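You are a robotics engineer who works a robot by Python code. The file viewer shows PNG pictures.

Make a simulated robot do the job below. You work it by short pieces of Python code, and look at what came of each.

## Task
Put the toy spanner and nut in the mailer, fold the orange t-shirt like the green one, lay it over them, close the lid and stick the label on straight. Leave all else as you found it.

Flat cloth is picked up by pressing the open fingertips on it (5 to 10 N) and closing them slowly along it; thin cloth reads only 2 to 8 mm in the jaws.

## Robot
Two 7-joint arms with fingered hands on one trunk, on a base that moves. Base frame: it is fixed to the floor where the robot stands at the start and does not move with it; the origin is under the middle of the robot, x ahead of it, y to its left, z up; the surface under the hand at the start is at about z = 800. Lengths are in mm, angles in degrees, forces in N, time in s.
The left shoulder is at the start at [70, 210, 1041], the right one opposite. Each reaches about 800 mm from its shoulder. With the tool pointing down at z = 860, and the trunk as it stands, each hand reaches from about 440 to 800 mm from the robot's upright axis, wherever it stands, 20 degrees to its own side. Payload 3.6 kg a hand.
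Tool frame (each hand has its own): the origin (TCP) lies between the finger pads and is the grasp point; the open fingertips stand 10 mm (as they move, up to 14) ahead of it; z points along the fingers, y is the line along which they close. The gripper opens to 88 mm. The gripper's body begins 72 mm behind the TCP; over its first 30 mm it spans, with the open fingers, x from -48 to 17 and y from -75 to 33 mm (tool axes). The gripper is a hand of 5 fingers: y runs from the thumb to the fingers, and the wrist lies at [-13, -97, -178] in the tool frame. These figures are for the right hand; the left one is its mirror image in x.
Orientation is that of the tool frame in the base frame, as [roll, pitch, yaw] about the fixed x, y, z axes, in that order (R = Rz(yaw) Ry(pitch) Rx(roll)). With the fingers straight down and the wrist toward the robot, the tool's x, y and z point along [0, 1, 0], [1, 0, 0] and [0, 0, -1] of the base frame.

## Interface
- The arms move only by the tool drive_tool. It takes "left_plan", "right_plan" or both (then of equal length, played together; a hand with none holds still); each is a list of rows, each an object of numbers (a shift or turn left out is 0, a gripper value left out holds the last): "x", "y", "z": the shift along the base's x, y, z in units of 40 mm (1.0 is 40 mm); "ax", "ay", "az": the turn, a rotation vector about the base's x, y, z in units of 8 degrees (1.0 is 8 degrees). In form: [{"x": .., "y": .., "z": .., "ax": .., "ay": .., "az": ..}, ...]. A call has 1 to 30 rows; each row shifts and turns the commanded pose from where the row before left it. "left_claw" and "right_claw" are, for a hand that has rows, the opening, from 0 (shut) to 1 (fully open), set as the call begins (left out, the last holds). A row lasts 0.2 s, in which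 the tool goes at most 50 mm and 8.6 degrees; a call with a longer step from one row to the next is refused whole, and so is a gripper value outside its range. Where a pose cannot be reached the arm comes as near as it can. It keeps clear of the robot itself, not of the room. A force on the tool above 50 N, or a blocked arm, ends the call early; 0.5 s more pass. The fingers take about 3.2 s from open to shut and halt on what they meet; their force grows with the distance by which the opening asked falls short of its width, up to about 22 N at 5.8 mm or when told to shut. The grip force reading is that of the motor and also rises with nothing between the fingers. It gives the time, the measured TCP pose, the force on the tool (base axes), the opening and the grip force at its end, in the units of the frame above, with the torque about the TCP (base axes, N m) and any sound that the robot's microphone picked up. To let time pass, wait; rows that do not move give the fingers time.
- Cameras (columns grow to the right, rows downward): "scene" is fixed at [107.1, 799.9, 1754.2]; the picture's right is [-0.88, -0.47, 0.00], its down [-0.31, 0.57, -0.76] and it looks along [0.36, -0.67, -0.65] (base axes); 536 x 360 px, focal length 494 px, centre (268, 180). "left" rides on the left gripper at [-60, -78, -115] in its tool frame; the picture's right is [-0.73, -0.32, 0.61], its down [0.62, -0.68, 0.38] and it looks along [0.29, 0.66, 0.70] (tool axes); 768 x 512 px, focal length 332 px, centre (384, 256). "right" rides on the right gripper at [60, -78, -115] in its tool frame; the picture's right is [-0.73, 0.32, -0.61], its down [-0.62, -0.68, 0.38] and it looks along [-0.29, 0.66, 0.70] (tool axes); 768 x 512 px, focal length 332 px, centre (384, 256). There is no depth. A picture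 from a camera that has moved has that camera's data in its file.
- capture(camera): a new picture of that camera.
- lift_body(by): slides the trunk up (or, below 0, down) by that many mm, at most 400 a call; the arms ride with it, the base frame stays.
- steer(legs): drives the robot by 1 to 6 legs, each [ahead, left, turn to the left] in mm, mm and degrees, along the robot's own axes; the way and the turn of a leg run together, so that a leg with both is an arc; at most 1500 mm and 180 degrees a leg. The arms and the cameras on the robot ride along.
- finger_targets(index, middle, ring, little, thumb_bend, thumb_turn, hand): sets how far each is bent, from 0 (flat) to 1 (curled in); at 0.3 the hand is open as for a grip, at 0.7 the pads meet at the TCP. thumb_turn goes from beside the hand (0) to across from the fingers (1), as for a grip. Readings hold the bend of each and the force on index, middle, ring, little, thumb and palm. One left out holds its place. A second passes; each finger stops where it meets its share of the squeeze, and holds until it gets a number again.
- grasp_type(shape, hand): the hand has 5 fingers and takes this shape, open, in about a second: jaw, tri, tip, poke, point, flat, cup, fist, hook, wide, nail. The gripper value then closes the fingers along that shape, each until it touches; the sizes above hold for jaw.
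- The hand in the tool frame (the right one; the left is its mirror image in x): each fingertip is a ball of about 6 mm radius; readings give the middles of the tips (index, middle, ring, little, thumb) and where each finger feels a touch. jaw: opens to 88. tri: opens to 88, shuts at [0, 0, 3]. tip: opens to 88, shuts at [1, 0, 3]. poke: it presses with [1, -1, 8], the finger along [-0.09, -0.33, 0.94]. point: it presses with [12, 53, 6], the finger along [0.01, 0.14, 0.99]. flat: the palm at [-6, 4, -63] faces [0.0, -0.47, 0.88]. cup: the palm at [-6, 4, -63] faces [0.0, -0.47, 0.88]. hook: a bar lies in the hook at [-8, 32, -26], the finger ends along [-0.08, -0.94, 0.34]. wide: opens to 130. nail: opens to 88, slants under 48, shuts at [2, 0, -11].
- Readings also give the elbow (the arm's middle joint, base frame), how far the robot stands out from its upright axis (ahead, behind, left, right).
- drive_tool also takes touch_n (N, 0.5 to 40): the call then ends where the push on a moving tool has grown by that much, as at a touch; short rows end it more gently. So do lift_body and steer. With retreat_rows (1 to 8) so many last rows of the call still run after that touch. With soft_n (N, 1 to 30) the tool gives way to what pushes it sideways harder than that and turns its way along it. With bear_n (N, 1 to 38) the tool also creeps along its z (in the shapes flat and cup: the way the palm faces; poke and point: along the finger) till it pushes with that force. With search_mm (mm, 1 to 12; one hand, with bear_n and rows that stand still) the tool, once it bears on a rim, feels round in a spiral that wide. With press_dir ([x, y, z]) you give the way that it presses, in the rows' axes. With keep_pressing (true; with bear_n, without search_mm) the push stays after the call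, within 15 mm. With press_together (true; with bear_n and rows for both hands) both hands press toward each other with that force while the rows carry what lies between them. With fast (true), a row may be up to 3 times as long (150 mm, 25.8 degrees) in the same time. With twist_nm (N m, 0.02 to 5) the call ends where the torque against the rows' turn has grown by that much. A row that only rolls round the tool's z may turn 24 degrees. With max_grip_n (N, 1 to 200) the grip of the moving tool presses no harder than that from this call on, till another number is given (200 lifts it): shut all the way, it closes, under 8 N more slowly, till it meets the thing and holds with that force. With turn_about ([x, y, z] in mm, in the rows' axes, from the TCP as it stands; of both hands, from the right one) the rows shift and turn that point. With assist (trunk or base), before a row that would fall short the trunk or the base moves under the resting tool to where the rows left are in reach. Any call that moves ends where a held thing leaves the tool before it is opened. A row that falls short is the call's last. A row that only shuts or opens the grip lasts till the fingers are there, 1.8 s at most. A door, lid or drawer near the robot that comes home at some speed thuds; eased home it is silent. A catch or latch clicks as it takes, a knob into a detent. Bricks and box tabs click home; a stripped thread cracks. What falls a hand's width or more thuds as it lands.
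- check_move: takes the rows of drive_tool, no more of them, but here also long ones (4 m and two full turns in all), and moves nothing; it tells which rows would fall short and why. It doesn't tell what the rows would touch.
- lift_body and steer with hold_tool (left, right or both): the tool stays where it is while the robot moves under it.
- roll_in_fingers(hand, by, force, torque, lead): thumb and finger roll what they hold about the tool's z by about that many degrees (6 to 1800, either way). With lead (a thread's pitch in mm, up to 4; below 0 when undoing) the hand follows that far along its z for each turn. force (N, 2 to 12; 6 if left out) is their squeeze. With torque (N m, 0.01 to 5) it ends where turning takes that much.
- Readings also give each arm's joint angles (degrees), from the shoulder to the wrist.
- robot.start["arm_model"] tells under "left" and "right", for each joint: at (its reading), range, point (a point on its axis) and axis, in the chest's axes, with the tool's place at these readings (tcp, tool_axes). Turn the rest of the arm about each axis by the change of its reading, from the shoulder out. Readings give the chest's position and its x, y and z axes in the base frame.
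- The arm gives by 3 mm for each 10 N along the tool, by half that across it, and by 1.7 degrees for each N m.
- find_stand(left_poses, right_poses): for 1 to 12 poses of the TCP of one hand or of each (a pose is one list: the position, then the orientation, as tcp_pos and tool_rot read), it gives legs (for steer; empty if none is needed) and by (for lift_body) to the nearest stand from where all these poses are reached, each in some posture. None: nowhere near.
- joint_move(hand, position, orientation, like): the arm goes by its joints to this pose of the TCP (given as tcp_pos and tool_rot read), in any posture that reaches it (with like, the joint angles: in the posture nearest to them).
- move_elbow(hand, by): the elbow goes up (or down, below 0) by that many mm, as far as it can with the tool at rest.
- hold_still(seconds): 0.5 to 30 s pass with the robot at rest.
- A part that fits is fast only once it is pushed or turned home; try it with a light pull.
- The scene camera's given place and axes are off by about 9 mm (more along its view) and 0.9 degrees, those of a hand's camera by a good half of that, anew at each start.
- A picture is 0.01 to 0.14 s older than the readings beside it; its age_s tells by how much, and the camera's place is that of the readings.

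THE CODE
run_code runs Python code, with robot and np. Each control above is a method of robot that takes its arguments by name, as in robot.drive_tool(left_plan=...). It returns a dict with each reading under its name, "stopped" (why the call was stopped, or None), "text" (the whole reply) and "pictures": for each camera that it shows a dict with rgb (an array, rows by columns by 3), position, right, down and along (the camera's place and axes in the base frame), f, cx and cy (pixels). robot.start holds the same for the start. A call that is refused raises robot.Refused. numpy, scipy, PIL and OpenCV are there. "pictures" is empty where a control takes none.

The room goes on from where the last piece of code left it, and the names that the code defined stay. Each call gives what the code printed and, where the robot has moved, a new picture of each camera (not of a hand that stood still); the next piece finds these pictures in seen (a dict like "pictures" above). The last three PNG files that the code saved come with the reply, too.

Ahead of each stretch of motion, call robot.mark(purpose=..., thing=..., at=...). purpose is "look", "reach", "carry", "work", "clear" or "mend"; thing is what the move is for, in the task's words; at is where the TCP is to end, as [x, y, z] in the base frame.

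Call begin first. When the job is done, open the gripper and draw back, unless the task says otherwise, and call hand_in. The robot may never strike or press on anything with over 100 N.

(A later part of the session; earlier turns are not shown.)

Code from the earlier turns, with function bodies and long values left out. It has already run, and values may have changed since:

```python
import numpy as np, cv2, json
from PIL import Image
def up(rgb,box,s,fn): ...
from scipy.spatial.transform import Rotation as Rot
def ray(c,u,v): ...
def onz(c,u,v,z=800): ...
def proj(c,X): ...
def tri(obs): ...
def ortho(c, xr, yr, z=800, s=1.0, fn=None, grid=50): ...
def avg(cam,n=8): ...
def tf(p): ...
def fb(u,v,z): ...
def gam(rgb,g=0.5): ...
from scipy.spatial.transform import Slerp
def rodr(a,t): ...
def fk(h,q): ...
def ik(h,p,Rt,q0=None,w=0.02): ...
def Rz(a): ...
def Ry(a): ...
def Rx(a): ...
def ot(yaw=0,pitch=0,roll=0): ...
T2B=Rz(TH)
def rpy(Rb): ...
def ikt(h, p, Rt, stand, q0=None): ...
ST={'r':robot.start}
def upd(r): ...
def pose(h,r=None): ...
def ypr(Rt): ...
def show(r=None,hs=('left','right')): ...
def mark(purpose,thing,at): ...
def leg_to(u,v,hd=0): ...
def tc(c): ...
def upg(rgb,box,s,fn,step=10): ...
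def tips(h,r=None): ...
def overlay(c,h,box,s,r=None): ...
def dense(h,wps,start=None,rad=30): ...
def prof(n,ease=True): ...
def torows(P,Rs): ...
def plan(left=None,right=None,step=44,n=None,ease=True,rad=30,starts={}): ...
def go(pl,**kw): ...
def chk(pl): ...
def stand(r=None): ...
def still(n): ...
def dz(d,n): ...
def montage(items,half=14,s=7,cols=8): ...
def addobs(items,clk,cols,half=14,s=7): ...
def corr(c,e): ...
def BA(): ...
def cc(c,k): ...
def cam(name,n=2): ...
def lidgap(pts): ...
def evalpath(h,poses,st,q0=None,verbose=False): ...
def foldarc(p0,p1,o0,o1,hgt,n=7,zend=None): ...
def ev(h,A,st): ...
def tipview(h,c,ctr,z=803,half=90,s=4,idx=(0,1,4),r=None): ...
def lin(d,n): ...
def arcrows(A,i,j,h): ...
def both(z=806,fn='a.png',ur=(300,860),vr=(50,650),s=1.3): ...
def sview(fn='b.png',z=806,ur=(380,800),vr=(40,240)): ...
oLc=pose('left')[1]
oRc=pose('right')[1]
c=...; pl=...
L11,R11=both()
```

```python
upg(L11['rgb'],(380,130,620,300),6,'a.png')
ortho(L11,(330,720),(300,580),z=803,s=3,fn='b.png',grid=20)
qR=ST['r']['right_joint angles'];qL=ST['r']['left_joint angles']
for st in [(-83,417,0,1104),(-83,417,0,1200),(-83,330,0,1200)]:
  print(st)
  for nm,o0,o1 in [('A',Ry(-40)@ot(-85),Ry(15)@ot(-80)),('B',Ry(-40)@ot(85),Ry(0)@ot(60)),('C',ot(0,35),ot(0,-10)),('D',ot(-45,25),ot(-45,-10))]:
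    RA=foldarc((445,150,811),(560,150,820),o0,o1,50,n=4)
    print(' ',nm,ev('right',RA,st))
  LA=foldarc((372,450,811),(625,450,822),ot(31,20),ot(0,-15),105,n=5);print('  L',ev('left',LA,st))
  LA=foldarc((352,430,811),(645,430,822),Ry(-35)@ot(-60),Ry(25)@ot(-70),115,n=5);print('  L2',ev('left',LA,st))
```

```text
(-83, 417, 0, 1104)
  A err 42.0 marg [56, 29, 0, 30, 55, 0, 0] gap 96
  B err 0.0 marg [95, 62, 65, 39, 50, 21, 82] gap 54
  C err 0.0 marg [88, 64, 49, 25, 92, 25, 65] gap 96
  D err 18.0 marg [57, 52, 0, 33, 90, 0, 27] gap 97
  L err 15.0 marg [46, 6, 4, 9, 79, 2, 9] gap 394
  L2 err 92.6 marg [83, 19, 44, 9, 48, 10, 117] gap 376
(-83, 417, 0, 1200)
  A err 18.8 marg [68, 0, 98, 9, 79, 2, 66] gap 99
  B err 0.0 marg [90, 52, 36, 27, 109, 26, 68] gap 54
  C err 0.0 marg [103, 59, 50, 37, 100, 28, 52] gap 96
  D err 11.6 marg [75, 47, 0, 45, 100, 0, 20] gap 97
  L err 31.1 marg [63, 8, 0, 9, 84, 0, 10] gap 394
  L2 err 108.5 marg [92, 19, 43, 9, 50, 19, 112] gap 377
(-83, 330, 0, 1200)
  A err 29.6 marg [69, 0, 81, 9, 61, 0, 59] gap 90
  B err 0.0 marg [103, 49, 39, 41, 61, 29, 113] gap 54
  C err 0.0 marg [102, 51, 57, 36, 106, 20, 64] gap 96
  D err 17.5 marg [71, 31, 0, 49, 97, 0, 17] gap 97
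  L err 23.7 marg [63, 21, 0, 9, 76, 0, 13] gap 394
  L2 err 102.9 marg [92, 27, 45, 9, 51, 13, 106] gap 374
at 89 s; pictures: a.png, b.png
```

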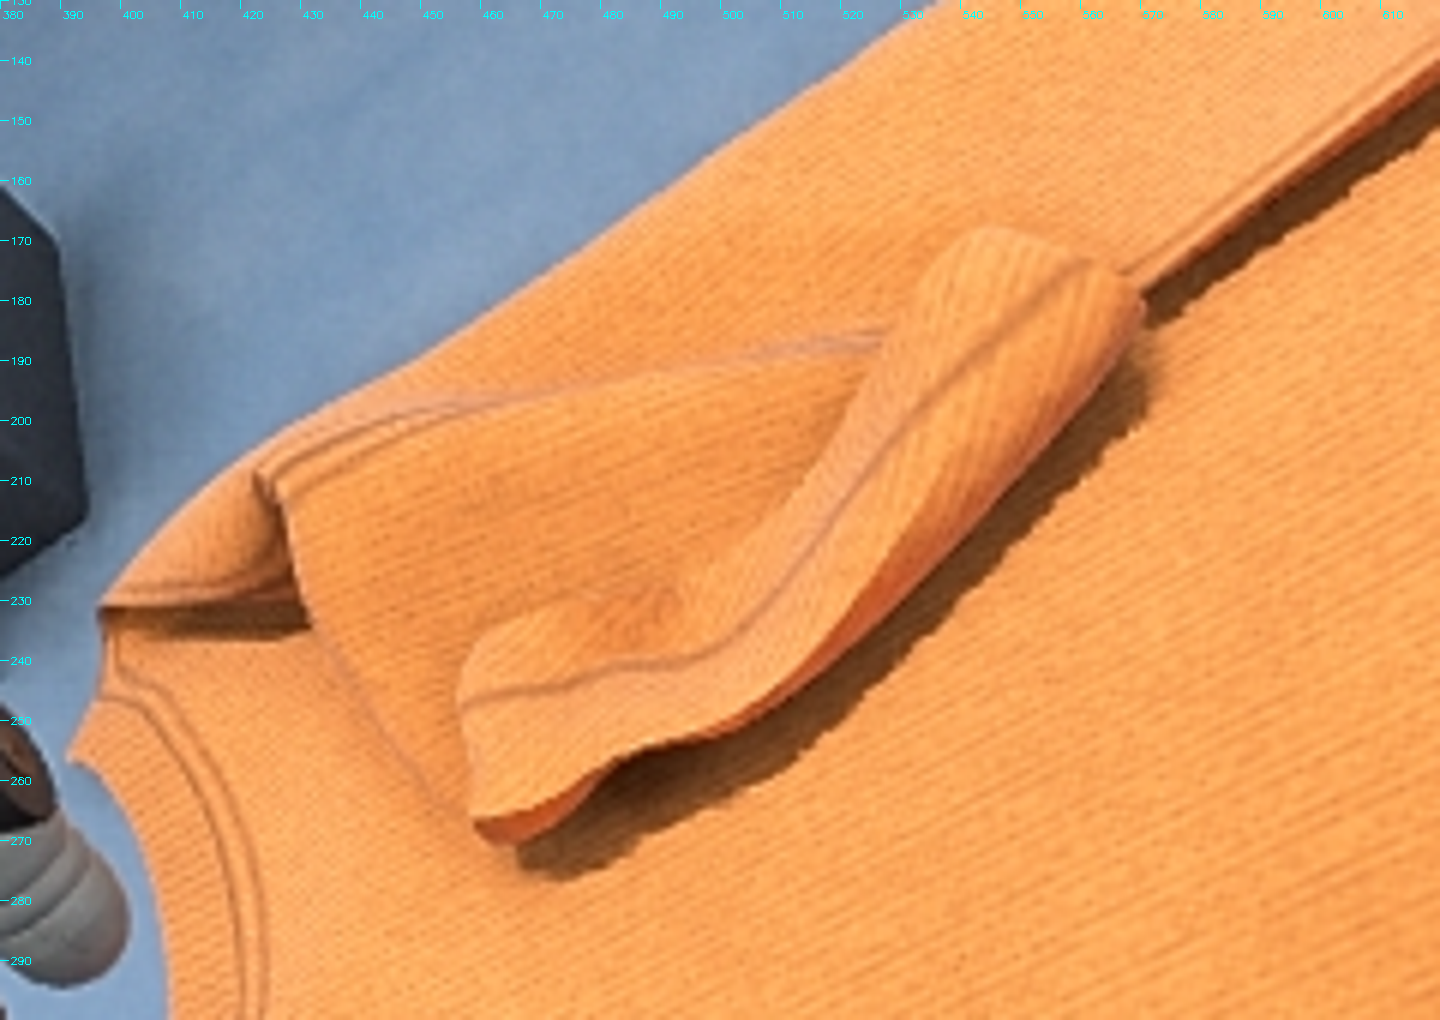

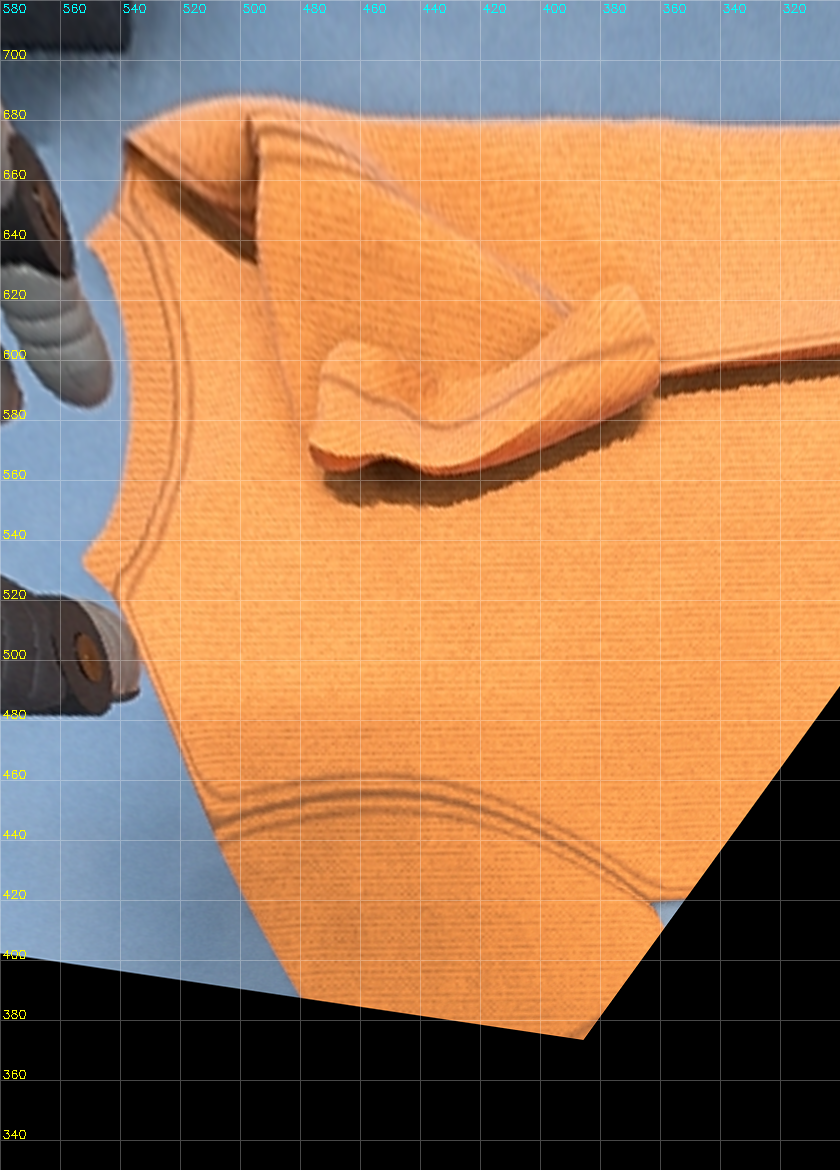

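```python
def tilt(yaw,t,dirsign=1):
    o=ot(yaw);ax=o[:,1];c=rodr(ax,np.radians(t))@o
    return c if c[0,2]*dirsign>=0 else rodr(ax,-np.radians(t))@o
oL0=tilt(-62,45);oR0=tilt(88,45);print(oL0[:,2],oR0[:,2])
for st in [(-83,417,0,1104),(-83,417,0,1050),(-40,380,0,1104)]:
  print(st)
  for o1 in (ot(60),Ry(10)@ot(60),Ry(15)@ot(45)):
    RA=foldarc((445,150,812),(522,150,830),oR0,o1,35,n=4);print('  R',ypr(o1),ev('right',RA,st))
  for o1 in (ot(-60),Ry(10)@ot(-50),Ry(10)@ot(-35),Ry(20)@ot(-35)):
    LA=foldarc((355,415,812),(615,415,828),oL0,o1,115,n=5);print('  L',ypr(o1),ev('left',LA,st))
pl=plan(left=[((355,415,845),oL0)],right=[((480,170,935),ot(10,45)),((445,137,900),oR0),((445,137,845),oR0)]);print(len(pl['left_plan']));chk(pl)
```

```text
[ 0.6  0.3 -0.7] [ 0.7 -0.  -0.7]
(-83, 417, 0, 1104)
  R [60. -0.  0.] err 0.0 marg [95, 72, 60, 37, 53, 24, 82] gap 87
  R [60.4 -5.   8.7] err 0.0 marg [89, 65, 54, 37, 43, 16, 82] gap 64
  R [ 46.  -10.5  10.7] err 0.0 marg [88, 66, 53, 37, 50, 19, 82] gap 72
  L [-60.  -0.   0.] err 9.2 marg [66, 17, 15, 9, 63, 5, 104] gap 359
  L [-50.4  -6.4  -7.7] err 21.1 marg [65, 16, 15, 9, 63, 5, 104] gap 359
  L [-35.4  -8.2  -5.8] err 10.1 marg [62, 15, 15, 9, 68, 5, 104] gap 359
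  L [-36.7 -16.3 -11.8] err 32.4 marg [62, 15, 15, 9, 64, 5, 104] gap 359
(-83, 417, 0, 1050)
  R [60. -0.  0.] err 0.0 marg [86, 70, 55, 33, 50, 22, 89] gap 87
  R [60.4 -5.   8.7] err 0.0 marg [80, 66, 48, 33, 38, 14, 89] gap 64
  R [ 46.  -10.5  10.7] err 0.0 marg [78, 67, 47, 33, 46, 17, 89] gap 72
  L [-60.  -0.   0.] err 4.5 marg [56, 17, 15, 9, 58, 9, 100] gap 359
  L [-50.4  -6.4  -7.7] err 16.8 marg [55, 16, 15, 9, 56, 9, 100] gap 359
  L [-35.4  -8.2  -5.8] err 6.0 marg [53, 15, 15, 9, 63, 9, 100] gap 359
  L [-36.7 -16.3 -11.8] err 28.6 marg [53, 15, 15, 9, 56, 9, 100] gap 359
(-40, 380, 0, 1104)
  R [60. -0.  0.] err 0.0 marg [91, 72, 37, 25, 61, 30, 126] gap 87
  R [60.4 -5.   8.7] err 0.0 marg [90, 72, 37, 25, 51, 22, 125] gap 64
  R [ 46.  -10.5  10.7] err 0.0 marg [88, 72, 37, 25, 59, 24, 131] gap 72
  L [-60.  -0.   0.] err 0.1 marg [61, 23, 2, 8, 66, 0, 84] gap 359
  L [-50.4  -6.4  -7.7] err 0.1 marg [60, 23, 2, 8, 61, 0, 84] gap 359
  L [-35.4  -8.2  -5.8] err 0.1 marg [57, 23, 2, 8, 74, 0, 84] gap 359
  L [-36.7 -16.3 -11.8] err 0.1 marg [57, 23, 2, 8, 57, 0, 84] gap 359
23
check: ['every row is in reach']
at 89 s; pictures: scene
```

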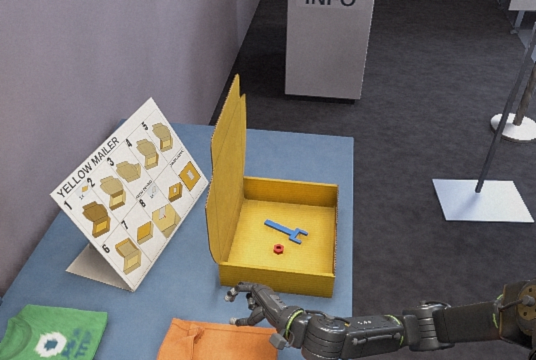

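```python
mark('reach','orange t-shirt',(445,137,845))
upd(robot.grasp_type(shape='tip',hand='right'));upd(robot.grasp_type(shape='tip',hand='left'))
pl=plan(left=[((380,430,920),tilt(-55,40)),((355,415,845),oL0)],right=[((480,170,935),ot(10,45)),((445,137,900),oR0),((445,137,845),oR0)],step=48);c=chk(pl)
if 'every row' in c['text']:
    r=go(pl,left_claw=0.36,right_claw=0.35)
    print(tips('left')[[0,1,4]],tips('right')[[0,1,4]],r['right_fingertips'])
    L8,R8=cam('left'),cam('right')
    Image.fromarray(np.hstack([tipview('left',L8,(380,410),idx=(0,4)),tipview('right',R8,(460,150),idx=(0,4))])).save('a.png')
```

```text
check: ['every row is in reach']
t 96.9 stopped: None stand [ -83.5  416.3   -0.  1104.3] []
  left [355.6 414.9 844.7] ypr [-62.1   0.1  44.9] F [2.2 0.1 5.6] w 32.5 gf 0.0 tip ff [0.0, 0.0, 0.0, 0.0, 0.1, 0.1] q [ 105.   10. -130.  129.   20.  -76.   67.] el [ 284.4  661.6 1163. ]
  right [445.1 137.7 844.8] ypr [ 87.8  -0.  -45.1] F [ 0.1 -0.4 -0.7] w 29.8 gf 0.0 tip ff [0.0, 0.0, 0.1, 0.1, 0.0, 0.1] q [  84.   76. -107.  109.  111.  -16.  -94.] el [  82.2  -84.2 1086. ]
  >> ["left joints allow a turn about the tool's z of: [60.0, -10.0]", "right joints allow a turn about the tool's z of: [110.0, -170.0]"]
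[[367.7 395.9 842. ]
 [334.5 406.6 876.6]
 [347.  435.8 842.4]] [[448.5 159.7 842.5]
 [421.7 134.7 877.6]
 [446.2 115.2 842.5]] [[-0.1, 22.2, 3.4], [-6.8, -3.9, -39.7], [-20.4, -5.9, -46.0], [-31.5, -7.4, -51.9], [0.2, -22.4, 3.0]]
at 97 s; pictures: scene, right, left, a.png
```

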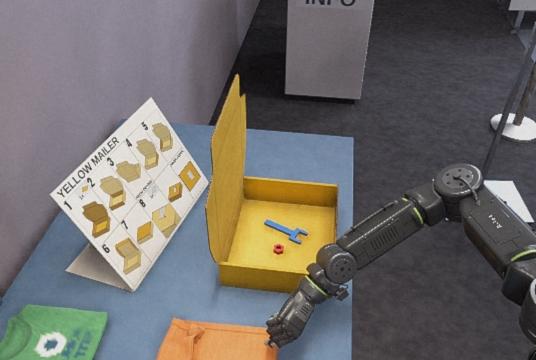

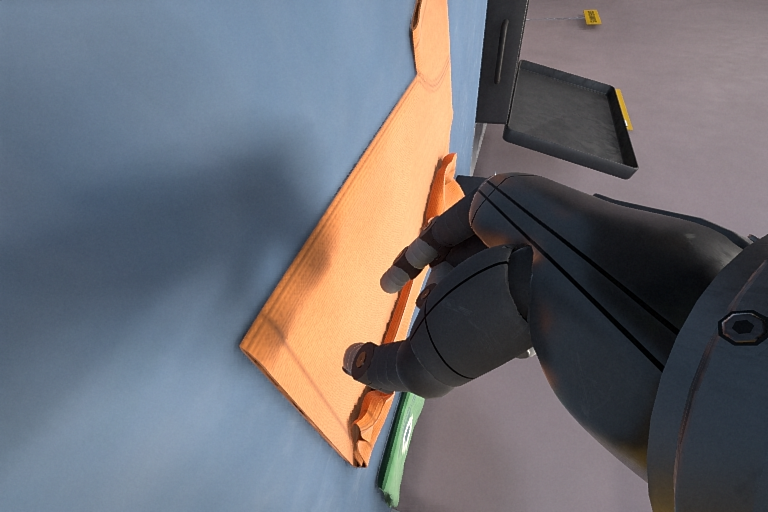

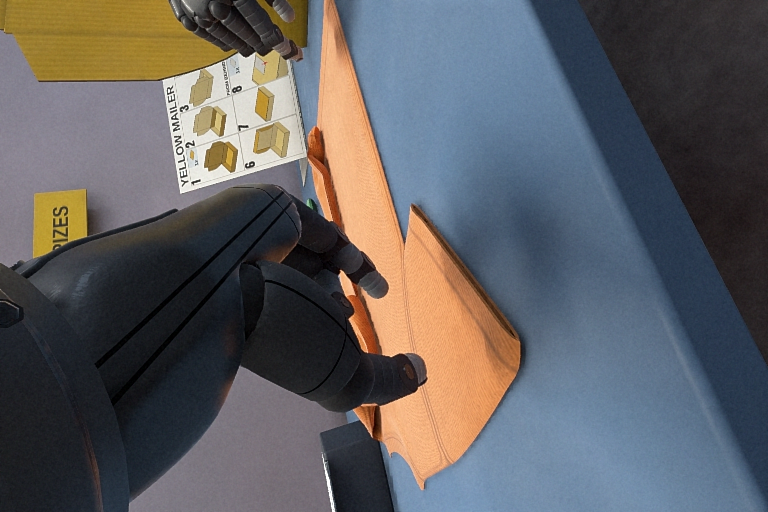

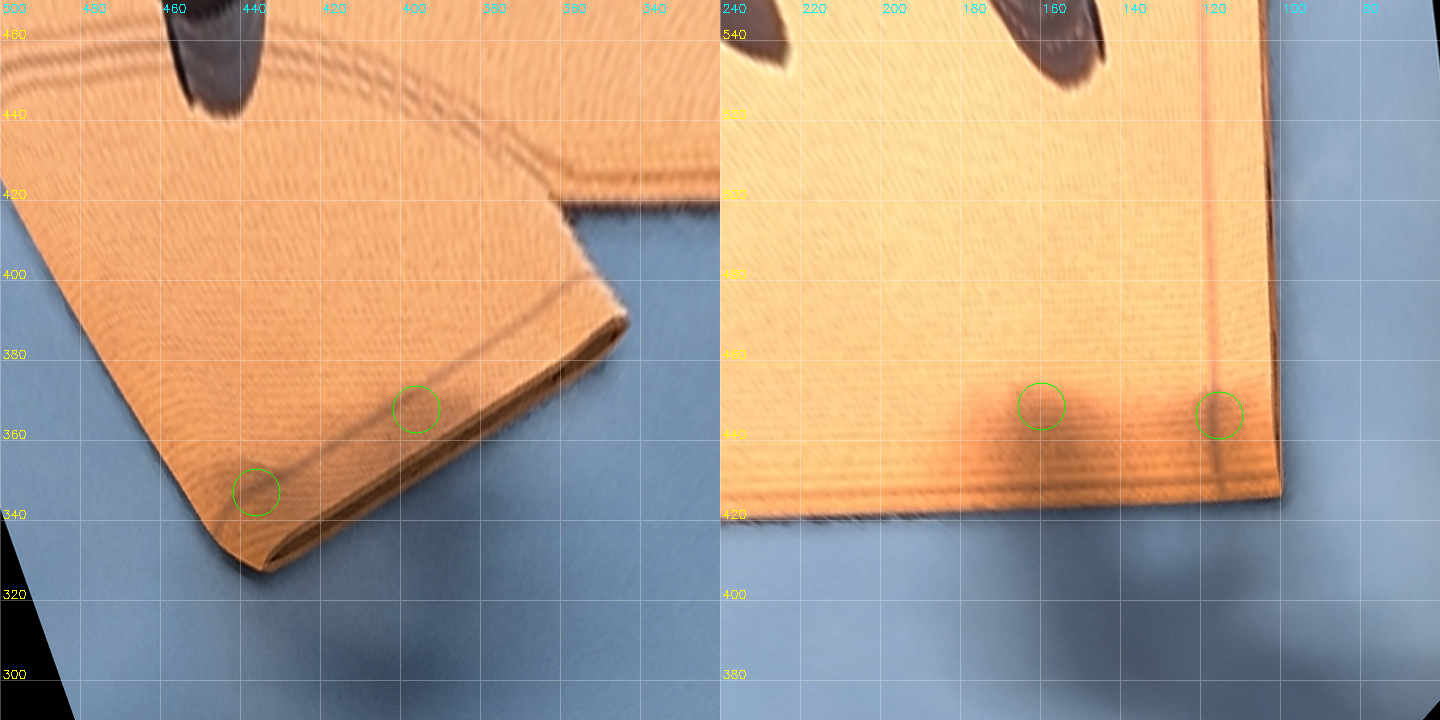

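```python
def F(h): return T2B.T@np.array(ST['r'][h+'_contact_force'])
F0={h:F(h) for h in ('left','right')}
mark('reach','orange t-shirt',(438.5,136,809))
r=go(plan(left=[((355,412,812),oL0)],right=[((438.5,135.5,812),oR0)],step=13))
r=go(dict(left_plan=dz(-3.5,2)+still(1),right_plan=dz(-3.5,2)+still(1)))
print({h:F(h)-F0[h] for h in F0});print(tips('left')[[0,4]],tips('right')[[0,4]])
```

```text
t 98.0 stopped: None stand [ -83.5  416.3   -0.  1104.5] []
  left [354.1 412.6 812.2] ypr [-62.1  -0.   44.9] F [2.6 0.5 5.7] w 32.5 gf 0.0 tip ff [0.1, 0.0, 0.1, 0.0, 0.0, 0.0] q [  96.   12. -129.  126.   14.  -78.   64.] el [ 288.7  667.5 1117. ]
  right [437.9 135.1 812.3] ypr [ 88.3   0.1 -45.1] F [ 0.5 -0.5 -0.4] w 29.8 gf 0.0 tip ff [0.0, 0.0, 0.0, 0.0, 0.0, 0.0] q [  77.   76. -104.  107.  119.  -13. -105.] el [  82.8  -82.3 1074. ]
  >> ["left joints allow a turn about the tool's z of: [60.0, 0.0]", "right joints allow a turn about the tool's z of: [180.0, -170.0]"]
t 99.2 stopped: None stand [ -84.   416.5   -0.  1103.6] []
  left [354.2 412.6 809.4] ypr [-62.1   0.1  44.9] F [2.4 0.3 8. ] w 30.1 gf 0.1 tip ff [0.0, 0.2, 0.1, 0.0, 0.0, 0.0] q [  93.   14. -127.  125.   13.  -79.   61.] el [ 288.   677.3 1101. ]
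  right [437.8 135.7 809.7] ypr [ 88.3   0.1 -45.2] F [-0.2 -0.6  1.9] w 29.8 gf 0.1 tip ff [0.0, 0.0, 0.0, 0.1, 0.0, 0.1] q [  76.   75. -104.  107.  119.  -13. -106.] el [  83.8  -82.6 1072. ]
  >> ["left joints allow a turn about the tool's z of: [140.0, 0.0]", "right joints allow a turn about the tool's z of: [180.0, -170.0]"]
{'left': array([0.3, 0.2, 2.4]), 'right': array([-0.3, -0.1,  2.6])}
[[367.3 394.4 807. ]
 [345.5 434.8 808.4]] [[441.  157.9 807.4]
 [439.9 113.8 807.9]]
at 99 s; pictures: scene, right, left
```

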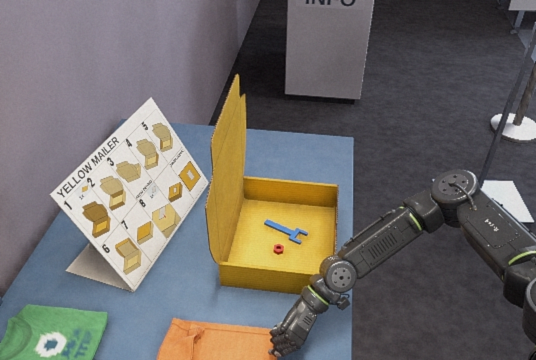

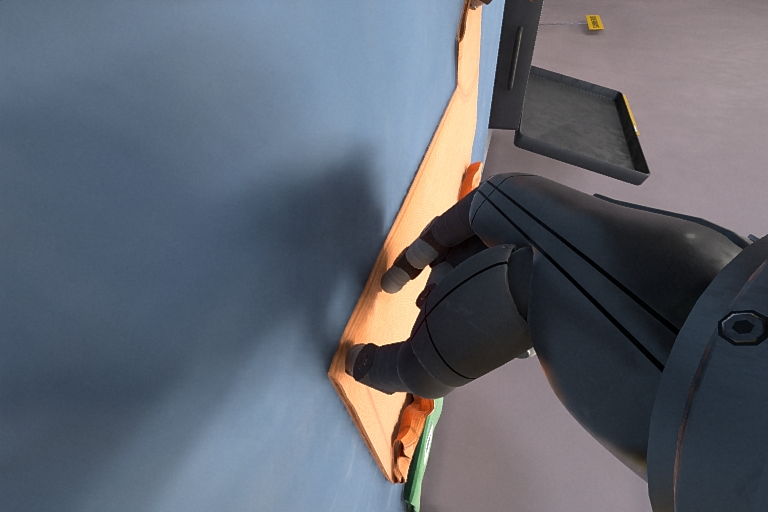

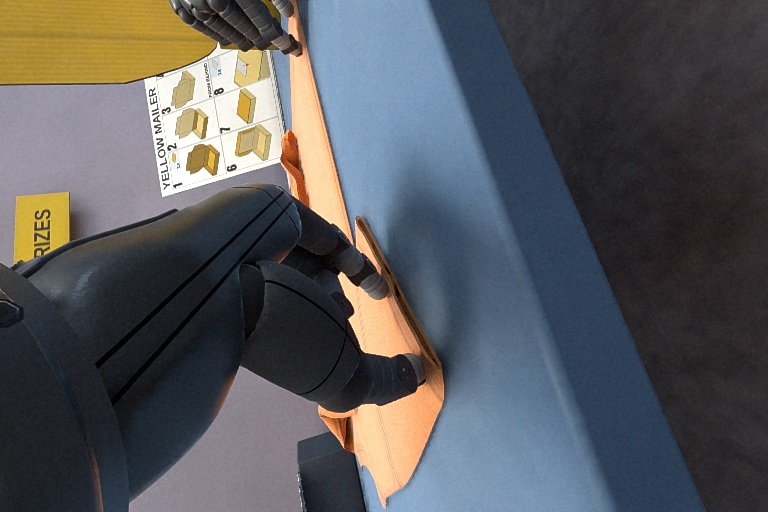

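```python
r=go(dict(left_plan=dz(-2,1),right_plan=dz(-2,1)))
print({h:F(h)-F0[h] for h in F0})
mark('work','orange t-shirt',(438,148,808))
r=go(dict(left_plan=still(8),right_plan=lin(12*oR0[:,1],6)+still(2)),left_claw=0,right_claw=0)
print({h:F(h)-F0[h] for h in F0});print(tips('left')[[0,4]],tips('right')[[0,4]])
```

```text
t 100.1 stopped: None stand [ -84.8  416.6   -0.  1103.6] []
  left [354.4 412.3 808.5] ypr [-62.1   0.2  45. ] F [ 2.   0.3 11.5] w 32.5 gf 0.0 tip ff [0.0, 0.0, 0.0, 0.0, 0.1, 0.0] q [  93.   14. -127.  125.   13.  -79.   61.] el [ 288.   677.3 1100. ]
  right [438.2 135.8 809.4] ypr [ 88.3   0.2 -45.3] F [-0.4 -0.8  5.3] w 31.3 gf 0.0 tip ff [0.1, 0.0, 0.0, 0.0, 0.1, 0.0] q [  76.   75. -103.  107.  120.  -13. -106.] el [  84.1  -81.7 1071. ]
  >> ["left joints allow a turn about the tool's z of: [140.0, 0.0]", "right joints allow a turn about the tool's z of: [180.0, -170.0]"]
{'left': array([-0.1,  0.3,  5.9]), 'right': array([-0.5, -0.4,  6. ])}
t 102.4 stopped: None stand [ -85.1  416.7   -0.  1104.8] []
  left [354.5 411.6 809.6] ypr [-62.2   0.4  45.1] F [ 2.6 -1.  14.8] w 0.0 gf 22.5 tip ff [0.1, 0.1, 0.0, 0.1, 0.1, 0.0] q [  92.   14. -127.  125.   12.  -79.   61.] el [ 288.   677.3 1101. ]
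  right [438.4 148.1 810.1] ypr [ 88.3   0.2 -45.4] F [-0.1  0.6  5.9] w 0.0 gf 22.1 tip ff [0.1, 0.1, 0.0, 0.0, 0.1, 0.0] q [  81.   74. -110.  108.  116.  -10. -101.] el [  93.7  -78.8 1078. ]
  >> ["left joints allow a turn about the tool's z of: [140.0, 0.0]", "right joints allow a turn about the tool's z of: [180.0, -170.0]"]
{'left': array([ 0.5, -1. ,  9.2]), 'right': array([-0.2,  1. ,  6.6])}
[[362.1 405.2 805.9]
 [356.  415.9 808.4]] [[440.9 150.9 806. ]
 [441.1 140.4 808.5]]
at 102 s; pictures: scene, right, left
```

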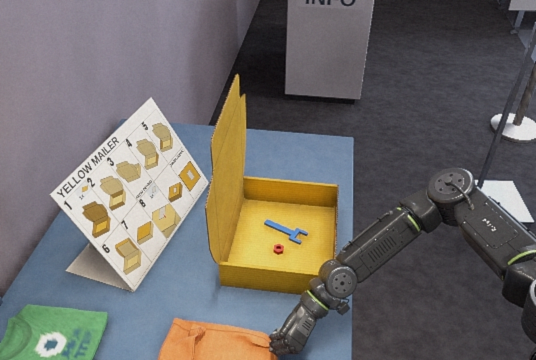

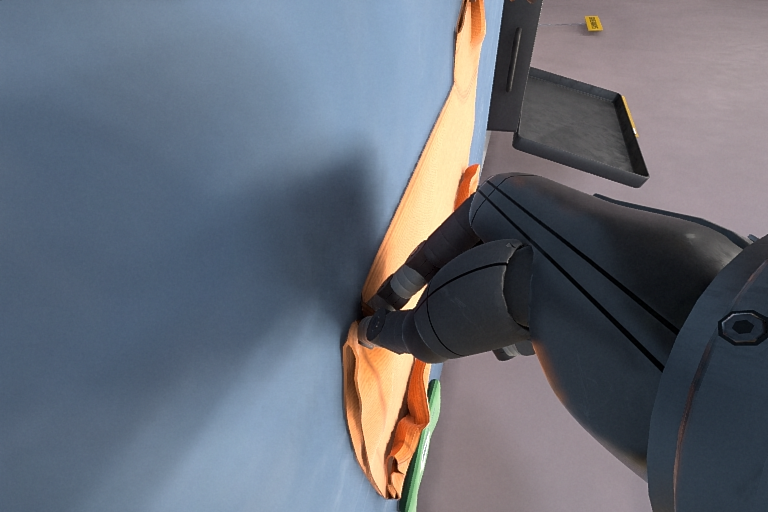

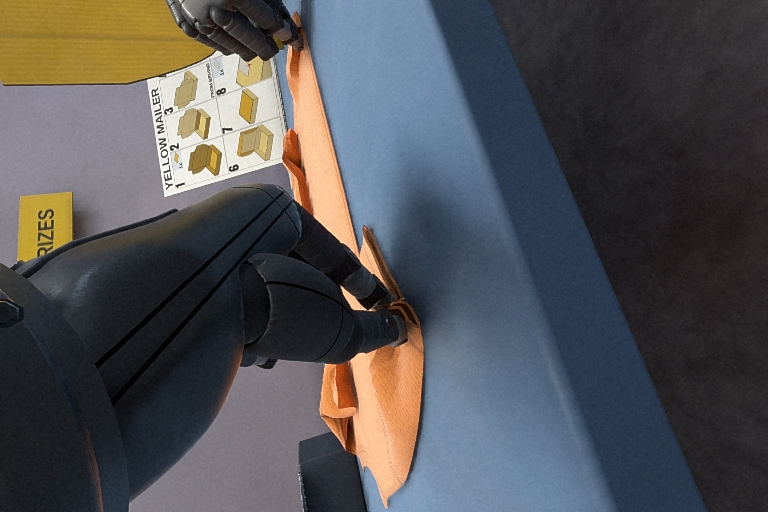

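```python
pL,oLc=pose('left');pR,oRc=pose('right')
def arc2(p0,p1,o0,o1,c,hgt,n):
    # quarter ellipse up to the apex over u=c, then down on a flatter curve
    sl=Slerp([0,1],Rot.from_matrix([o0,o1]));out=[]
    for t in np.linspace(0,1,n):
        a=np.pi*t;p=p0+(np.array(p1)-p0)*t
        if t<=.5: p[0]=c-(c-p0[0])*np.cos(a);p[2]=p0[2]+(hgt-p0[2])*np.sin(a)
        else:
            s=(t-.5)*2;f=.5*np.sin(s*np.pi/2)+.5*s;p[0]=c+(p1[0]-c)*f;p[2]=p1[2]+(hgt-p1[2])*(.6*np.cos(s*np.pi/2)+.4*(1-s))
        out.append((p,sl(min(1,t*1.25)).as_matrix()))
    return out
LA=arc2(pL,(627,412,830),oLc,ot(-42),496,938,15);RA=arc2(pR,(536,147,832),oRc,ot(57),499,865,15)
for a,b in zip(LA,RA):print(a[0],b[0])
c=chk(dict(left_plan=arcrows(LA,0,14,'left'),right_plan=arcrows(RA,0,14,'right')))
mark('work','orange t-shirt',(536,147,832))
r=go(dict(left_plan=arcrows(LA,0,7,'left'),right_plan=arcrows(RA,0,7,'right')))
S11=sview()
```

```text
[354.5 411.6 809.6] [438.4 148.1 810.1]
[358.1 411.6 838.2] [439.9 148.  822.3]
[368.6 411.6 865.3] [444.4 147.9 833.9]
[385.4 411.7 889.7] [451.6 147.9 844.3]
[407.8 411.7 910. ] [461.2 147.8 853. ]
[434.6 411.7 925.3] [472.7 147.7 859.6]
[464.5 411.7 934.8] [485.5 147.6 863.6]
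[496.  411.8 938. ] [499.  147.5 865. ]
[519.9 411.8 930.2] [505.8 147.5 862.6]
[543.1 411.8 919.2] [512.3 147.4 859.3]
[564.9 411.9 905.3] [518.5 147.3 855. ]
[584.6 411.9 888.9] [524.  147.2 850. ]
[601.8 411.9 870.5] [528.9 147.2 844.4]
[616.  412.  850.6] [532.9 147.1 838.3]
[627. 412. 830.] [536. 147. 832.]
check: ['left hand would fall short: row 14 (row 14: the arm is stretched; short by 5.0 mm and 0.0 degrees; the last pose is in reach with the trunk moved by -50.0 mm; with assist the robot looks for a place from which the rows are in reach)']
t 105.2 stopped: None stand [ -82.6  416.7   -0.  1104.6] []
  left [496.3 412.4 934.8] ypr [-49.4   1.9  16.9] F [1.3 0.6 4.7] w 0.0 gf 21.9 tip ff [0.1, 0.0, 0.0, 0.1, 0.0, 0.0] q [ 105.   23. -109.   96.   67.  -47.   33.] el [ 269.9  721.2 1172. ]
  right [500.2 146.5 861. ] ypr [ 68.5   2.7 -16.7] F [ 0.1  0.2 -0.7] w 0.0 gf 22.2 tip ff [0.0, 0.0, 0.1, 0.0, 0.1, 0.0] q [ 100.   59. -117.   89.  121.  -33.  -62.] el [ 164.6  -41.8 1122. ]
  >> ["left joints allow a turn about the tool's z of: [80.0, -100.0]", "right joints allow a turn about the tool's z of: [10.0, -90.0]"]
at 106 s; pictures: scene, right, left, b.png
```

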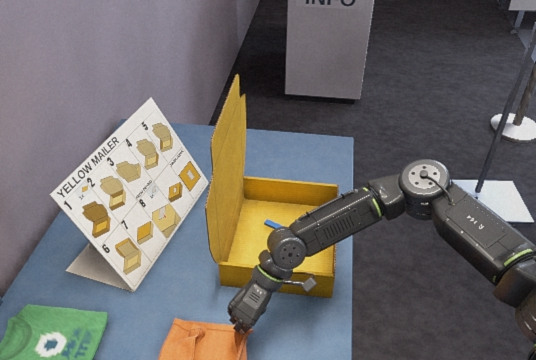

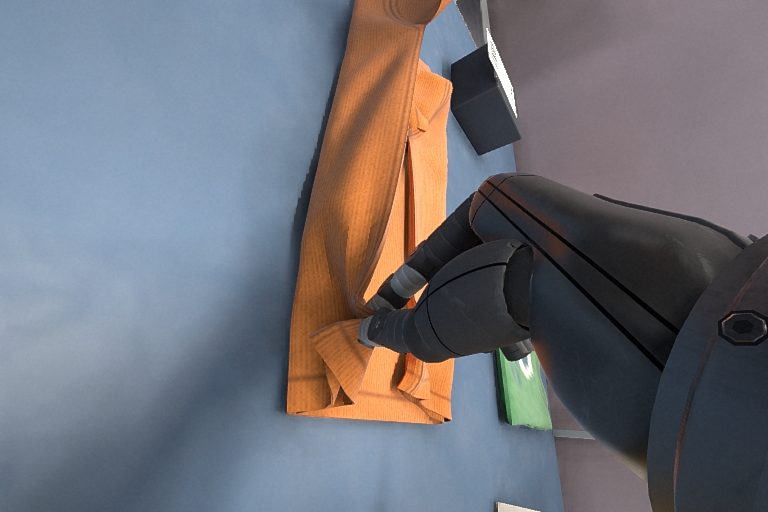

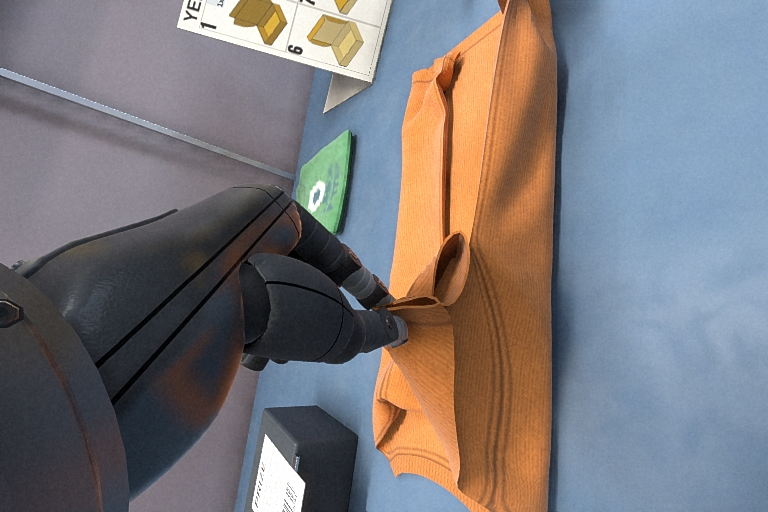

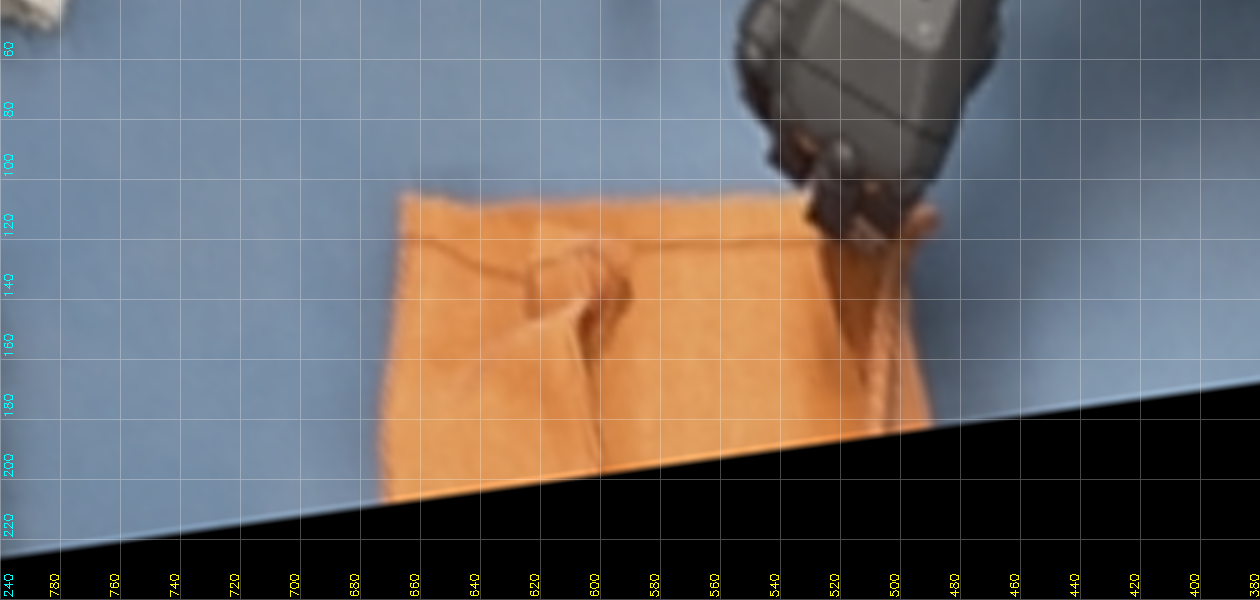

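```python
L12,R12=both(fn='c.png',ur=(400,720),vr=(80,580),s=1.5)
r=go(dict(left_plan=arcrows(LA,7,13,'left'),right_plan=arcrows(RA,7,13,'right')))
L13,R13=both(ur=(400,720),vr=(80,580),s=1.5);S11=sview()
```

```text
t 112.5 stopped: None stand [ -82.1  416.6   -0.  1104.6] []
  left [616.  412.3 849.9] ypr [-42.1  -0.3  -0.2] F [ 1.2 -0.9  4.1] w 0.0 gf 22.2 tip ff [0.0, 0.1, 0.1, 0.0, 0.0, 0.1] q [ 84.   3. -94.  35.  99. -46. -14.] el [ 290.2  615.9 1070. ]
  right [532.6 147.3 838. ] ypr [57.2  0.1  0.1] F [ 0.1 -0.7  0.3] w 0.0 gf 22.4 tip ff [0.1, 0.0, 0.1, 0.0, 0.1, 0.0] q [  93.   47. -113.   67.  132.  -46.  -56.] el [ 213.6    2.1 1104. ]
  >> ["left joints allow a turn about the tool's z of: [0.0, -70.0]", "right joints allow a turn about the tool's z of: [30.0, -30.0]"]
at 113 s; pictures: scene, right, left, c.png, a.png, b.png
```

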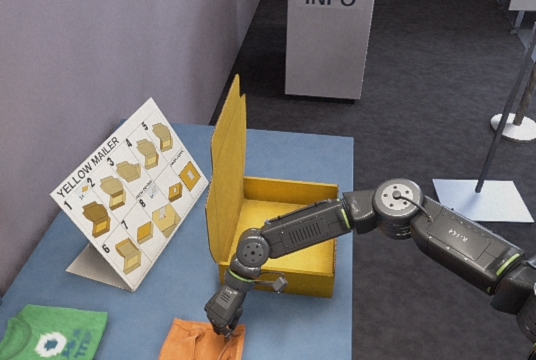

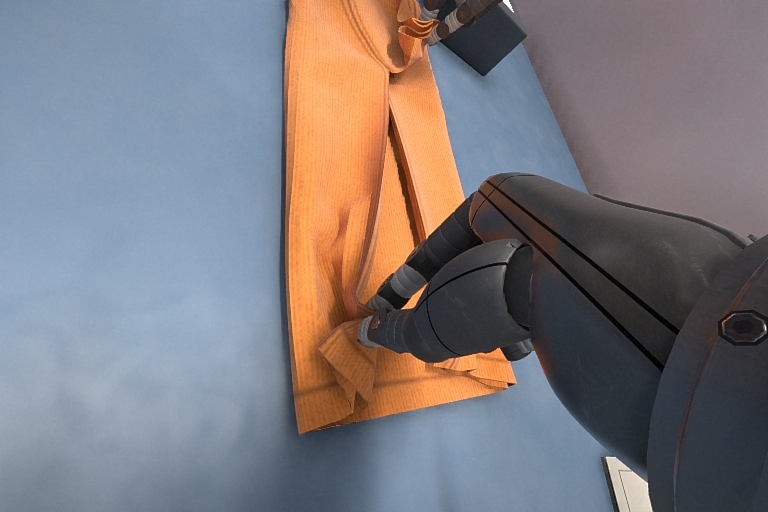

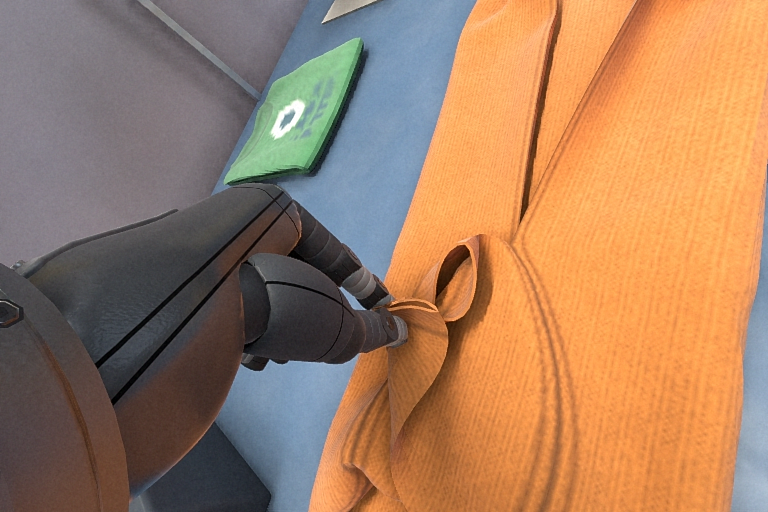

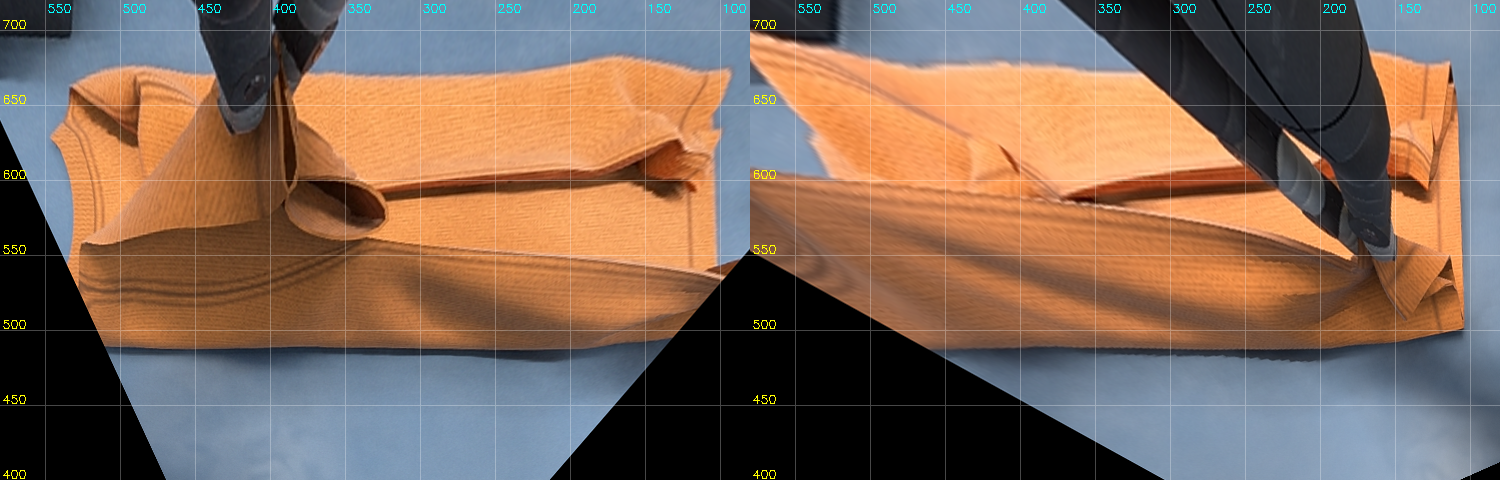

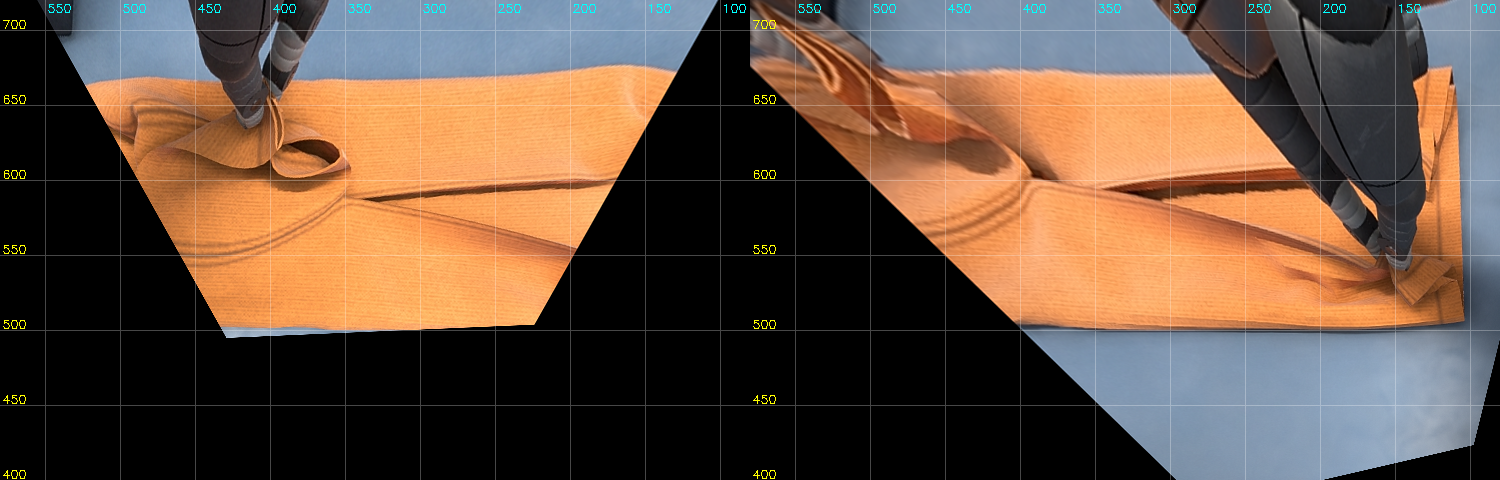

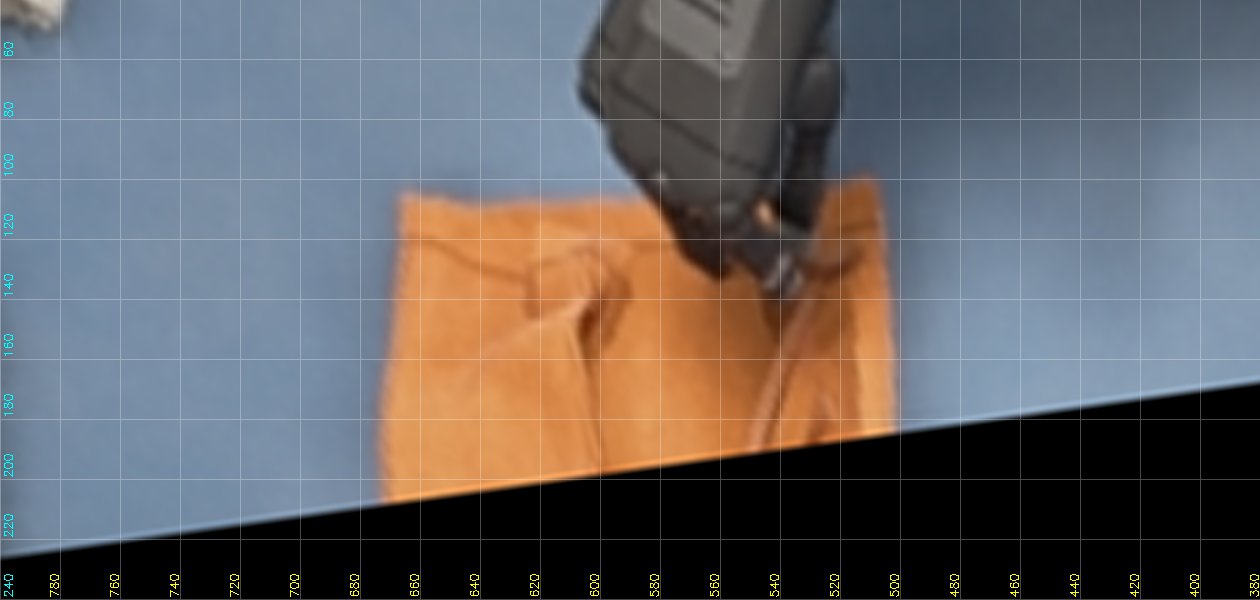

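```python
oLc=pose('left')[1];oRc=pose('right')[1]
pl=plan(left=[((624,412,841),oLc)],right=[((546,146,830),oRc)],n=2);chk(pl);r=go(pl)
mark('clear','orange t-shirt',(540,190,930))
r=go(dict(left_plan=still(3),right_plan=still(1)+lin((8,0,0),2)),left_claw=0.36,right_claw=0.36)
pl=plan(left=[((622,412,880),oLc),((540,440,980),ot(-30,5))],right=[((560,150,860),oRc),((480,190,960),ot(30,5))],step=44);c=chk(pl)
if 'every row' in c['text']: r=go(pl)
L14,R14=both(ur=(400,720),vr=(80,580),s=1.5);S11=sview()
```

```text
check: ['every row is in reach']
t 113.5 stopped: None stand [ -82.1  416.5   -0.  1104.5] []
  left [624.  411.6 842. ] ypr [-42.2  -0.3  -0.3] F [ 1.2 -0.3  4. ] w 0.0 gf 21.8 tip ff [0.0, 0.0, 0.0, 0.0, 0.0, 0.1] q [ 82.  -2. -92.  24. 101. -47. -22.] el [ 286.6  588.5 1063. ]
  right [545.3 146.4 830.2] ypr [57.2  0.1  0.1] F [0.3 0.3 0. ] w 0.0 gf 22.0 tip ff [0.0, 0.0, 0.0, 0.0, 0.0, 0.0] q [  91.   44. -113.   61.  135.  -47.  -60.] el [ 224.7   15.1 1098. ]
  >> ["left joints allow a turn about the tool's z of: [0.0, 0.0]", "right joints allow a turn about the tool's z of: [30.0, -30.0]"]
t 115.6 stopped: None stand [ -81.9  416.5   -0.  1104.5] []
  left [624.2 411.6 841.5] ypr [-42.2  -0.3  -0.2] F [ 0.9 -0.3  3.8] w 33.8 gf 0.2 tip ff [0.0, 0.1, 0.1, 0.0, 0.0, 0.0] q [ 82.  -2. -92.  24. 101. -47. -22.] el [ 286.9  589.4 1062. ]
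  right [554.  145.9 830.1] ypr [57.1  0.1  0.1] F [ 0.2 -0.2  0.2] w 32.5 gf 0.0 tip ff [0.0, 0.0, 0.0, 0.1, 0.1, 0.1] q [  90.   42. -112.   57.  136.  -49.  -62.] el [ 229.7   22.8 1095. ]
  >> ["left joints allow a turn about the tool's z of: [0.0, 0.0]", "right joints allow a turn about the tool's z of: [30.0, -20.0]"]
check: ['every row is in reach']
t 118.2 stopped: None stand [ -82.6  416.9   -0.  1105.2] []
  left [539.4 440.6 980. ] ypr [-29.8   4.6  -0.1] F [ 1.2 -0.8  2.9] w 33.5 gf 0.0 tip ff [0.1, 0.0, 0.0, 0.0, 0.0, 0.0] q [ 107.   25. -107.   85.   82.  -46.   38.] el [ 263.   734.3 1183. ]
  right [480.1 190.1 960.2] ypr [29.7  5.1  0.1] F [-0.6 -0.5 -0.2] w 32.5 gf 0.1 tip ff [0.0, 0.0, 0.1, 0.1, 0.0, 0.0] q [ 118.   59. -121.  105.   90.  -39.   18.] el [ 149.4  -42.7 1176. ]
  >> ["left joints allow a turn about the tool's z of: [70.0, -100.0]", "right joints allow a turn about the tool's z of: [120.0, -80.0]"]
at 118 s; pictures: scene, right, left, a.png, b.png
```

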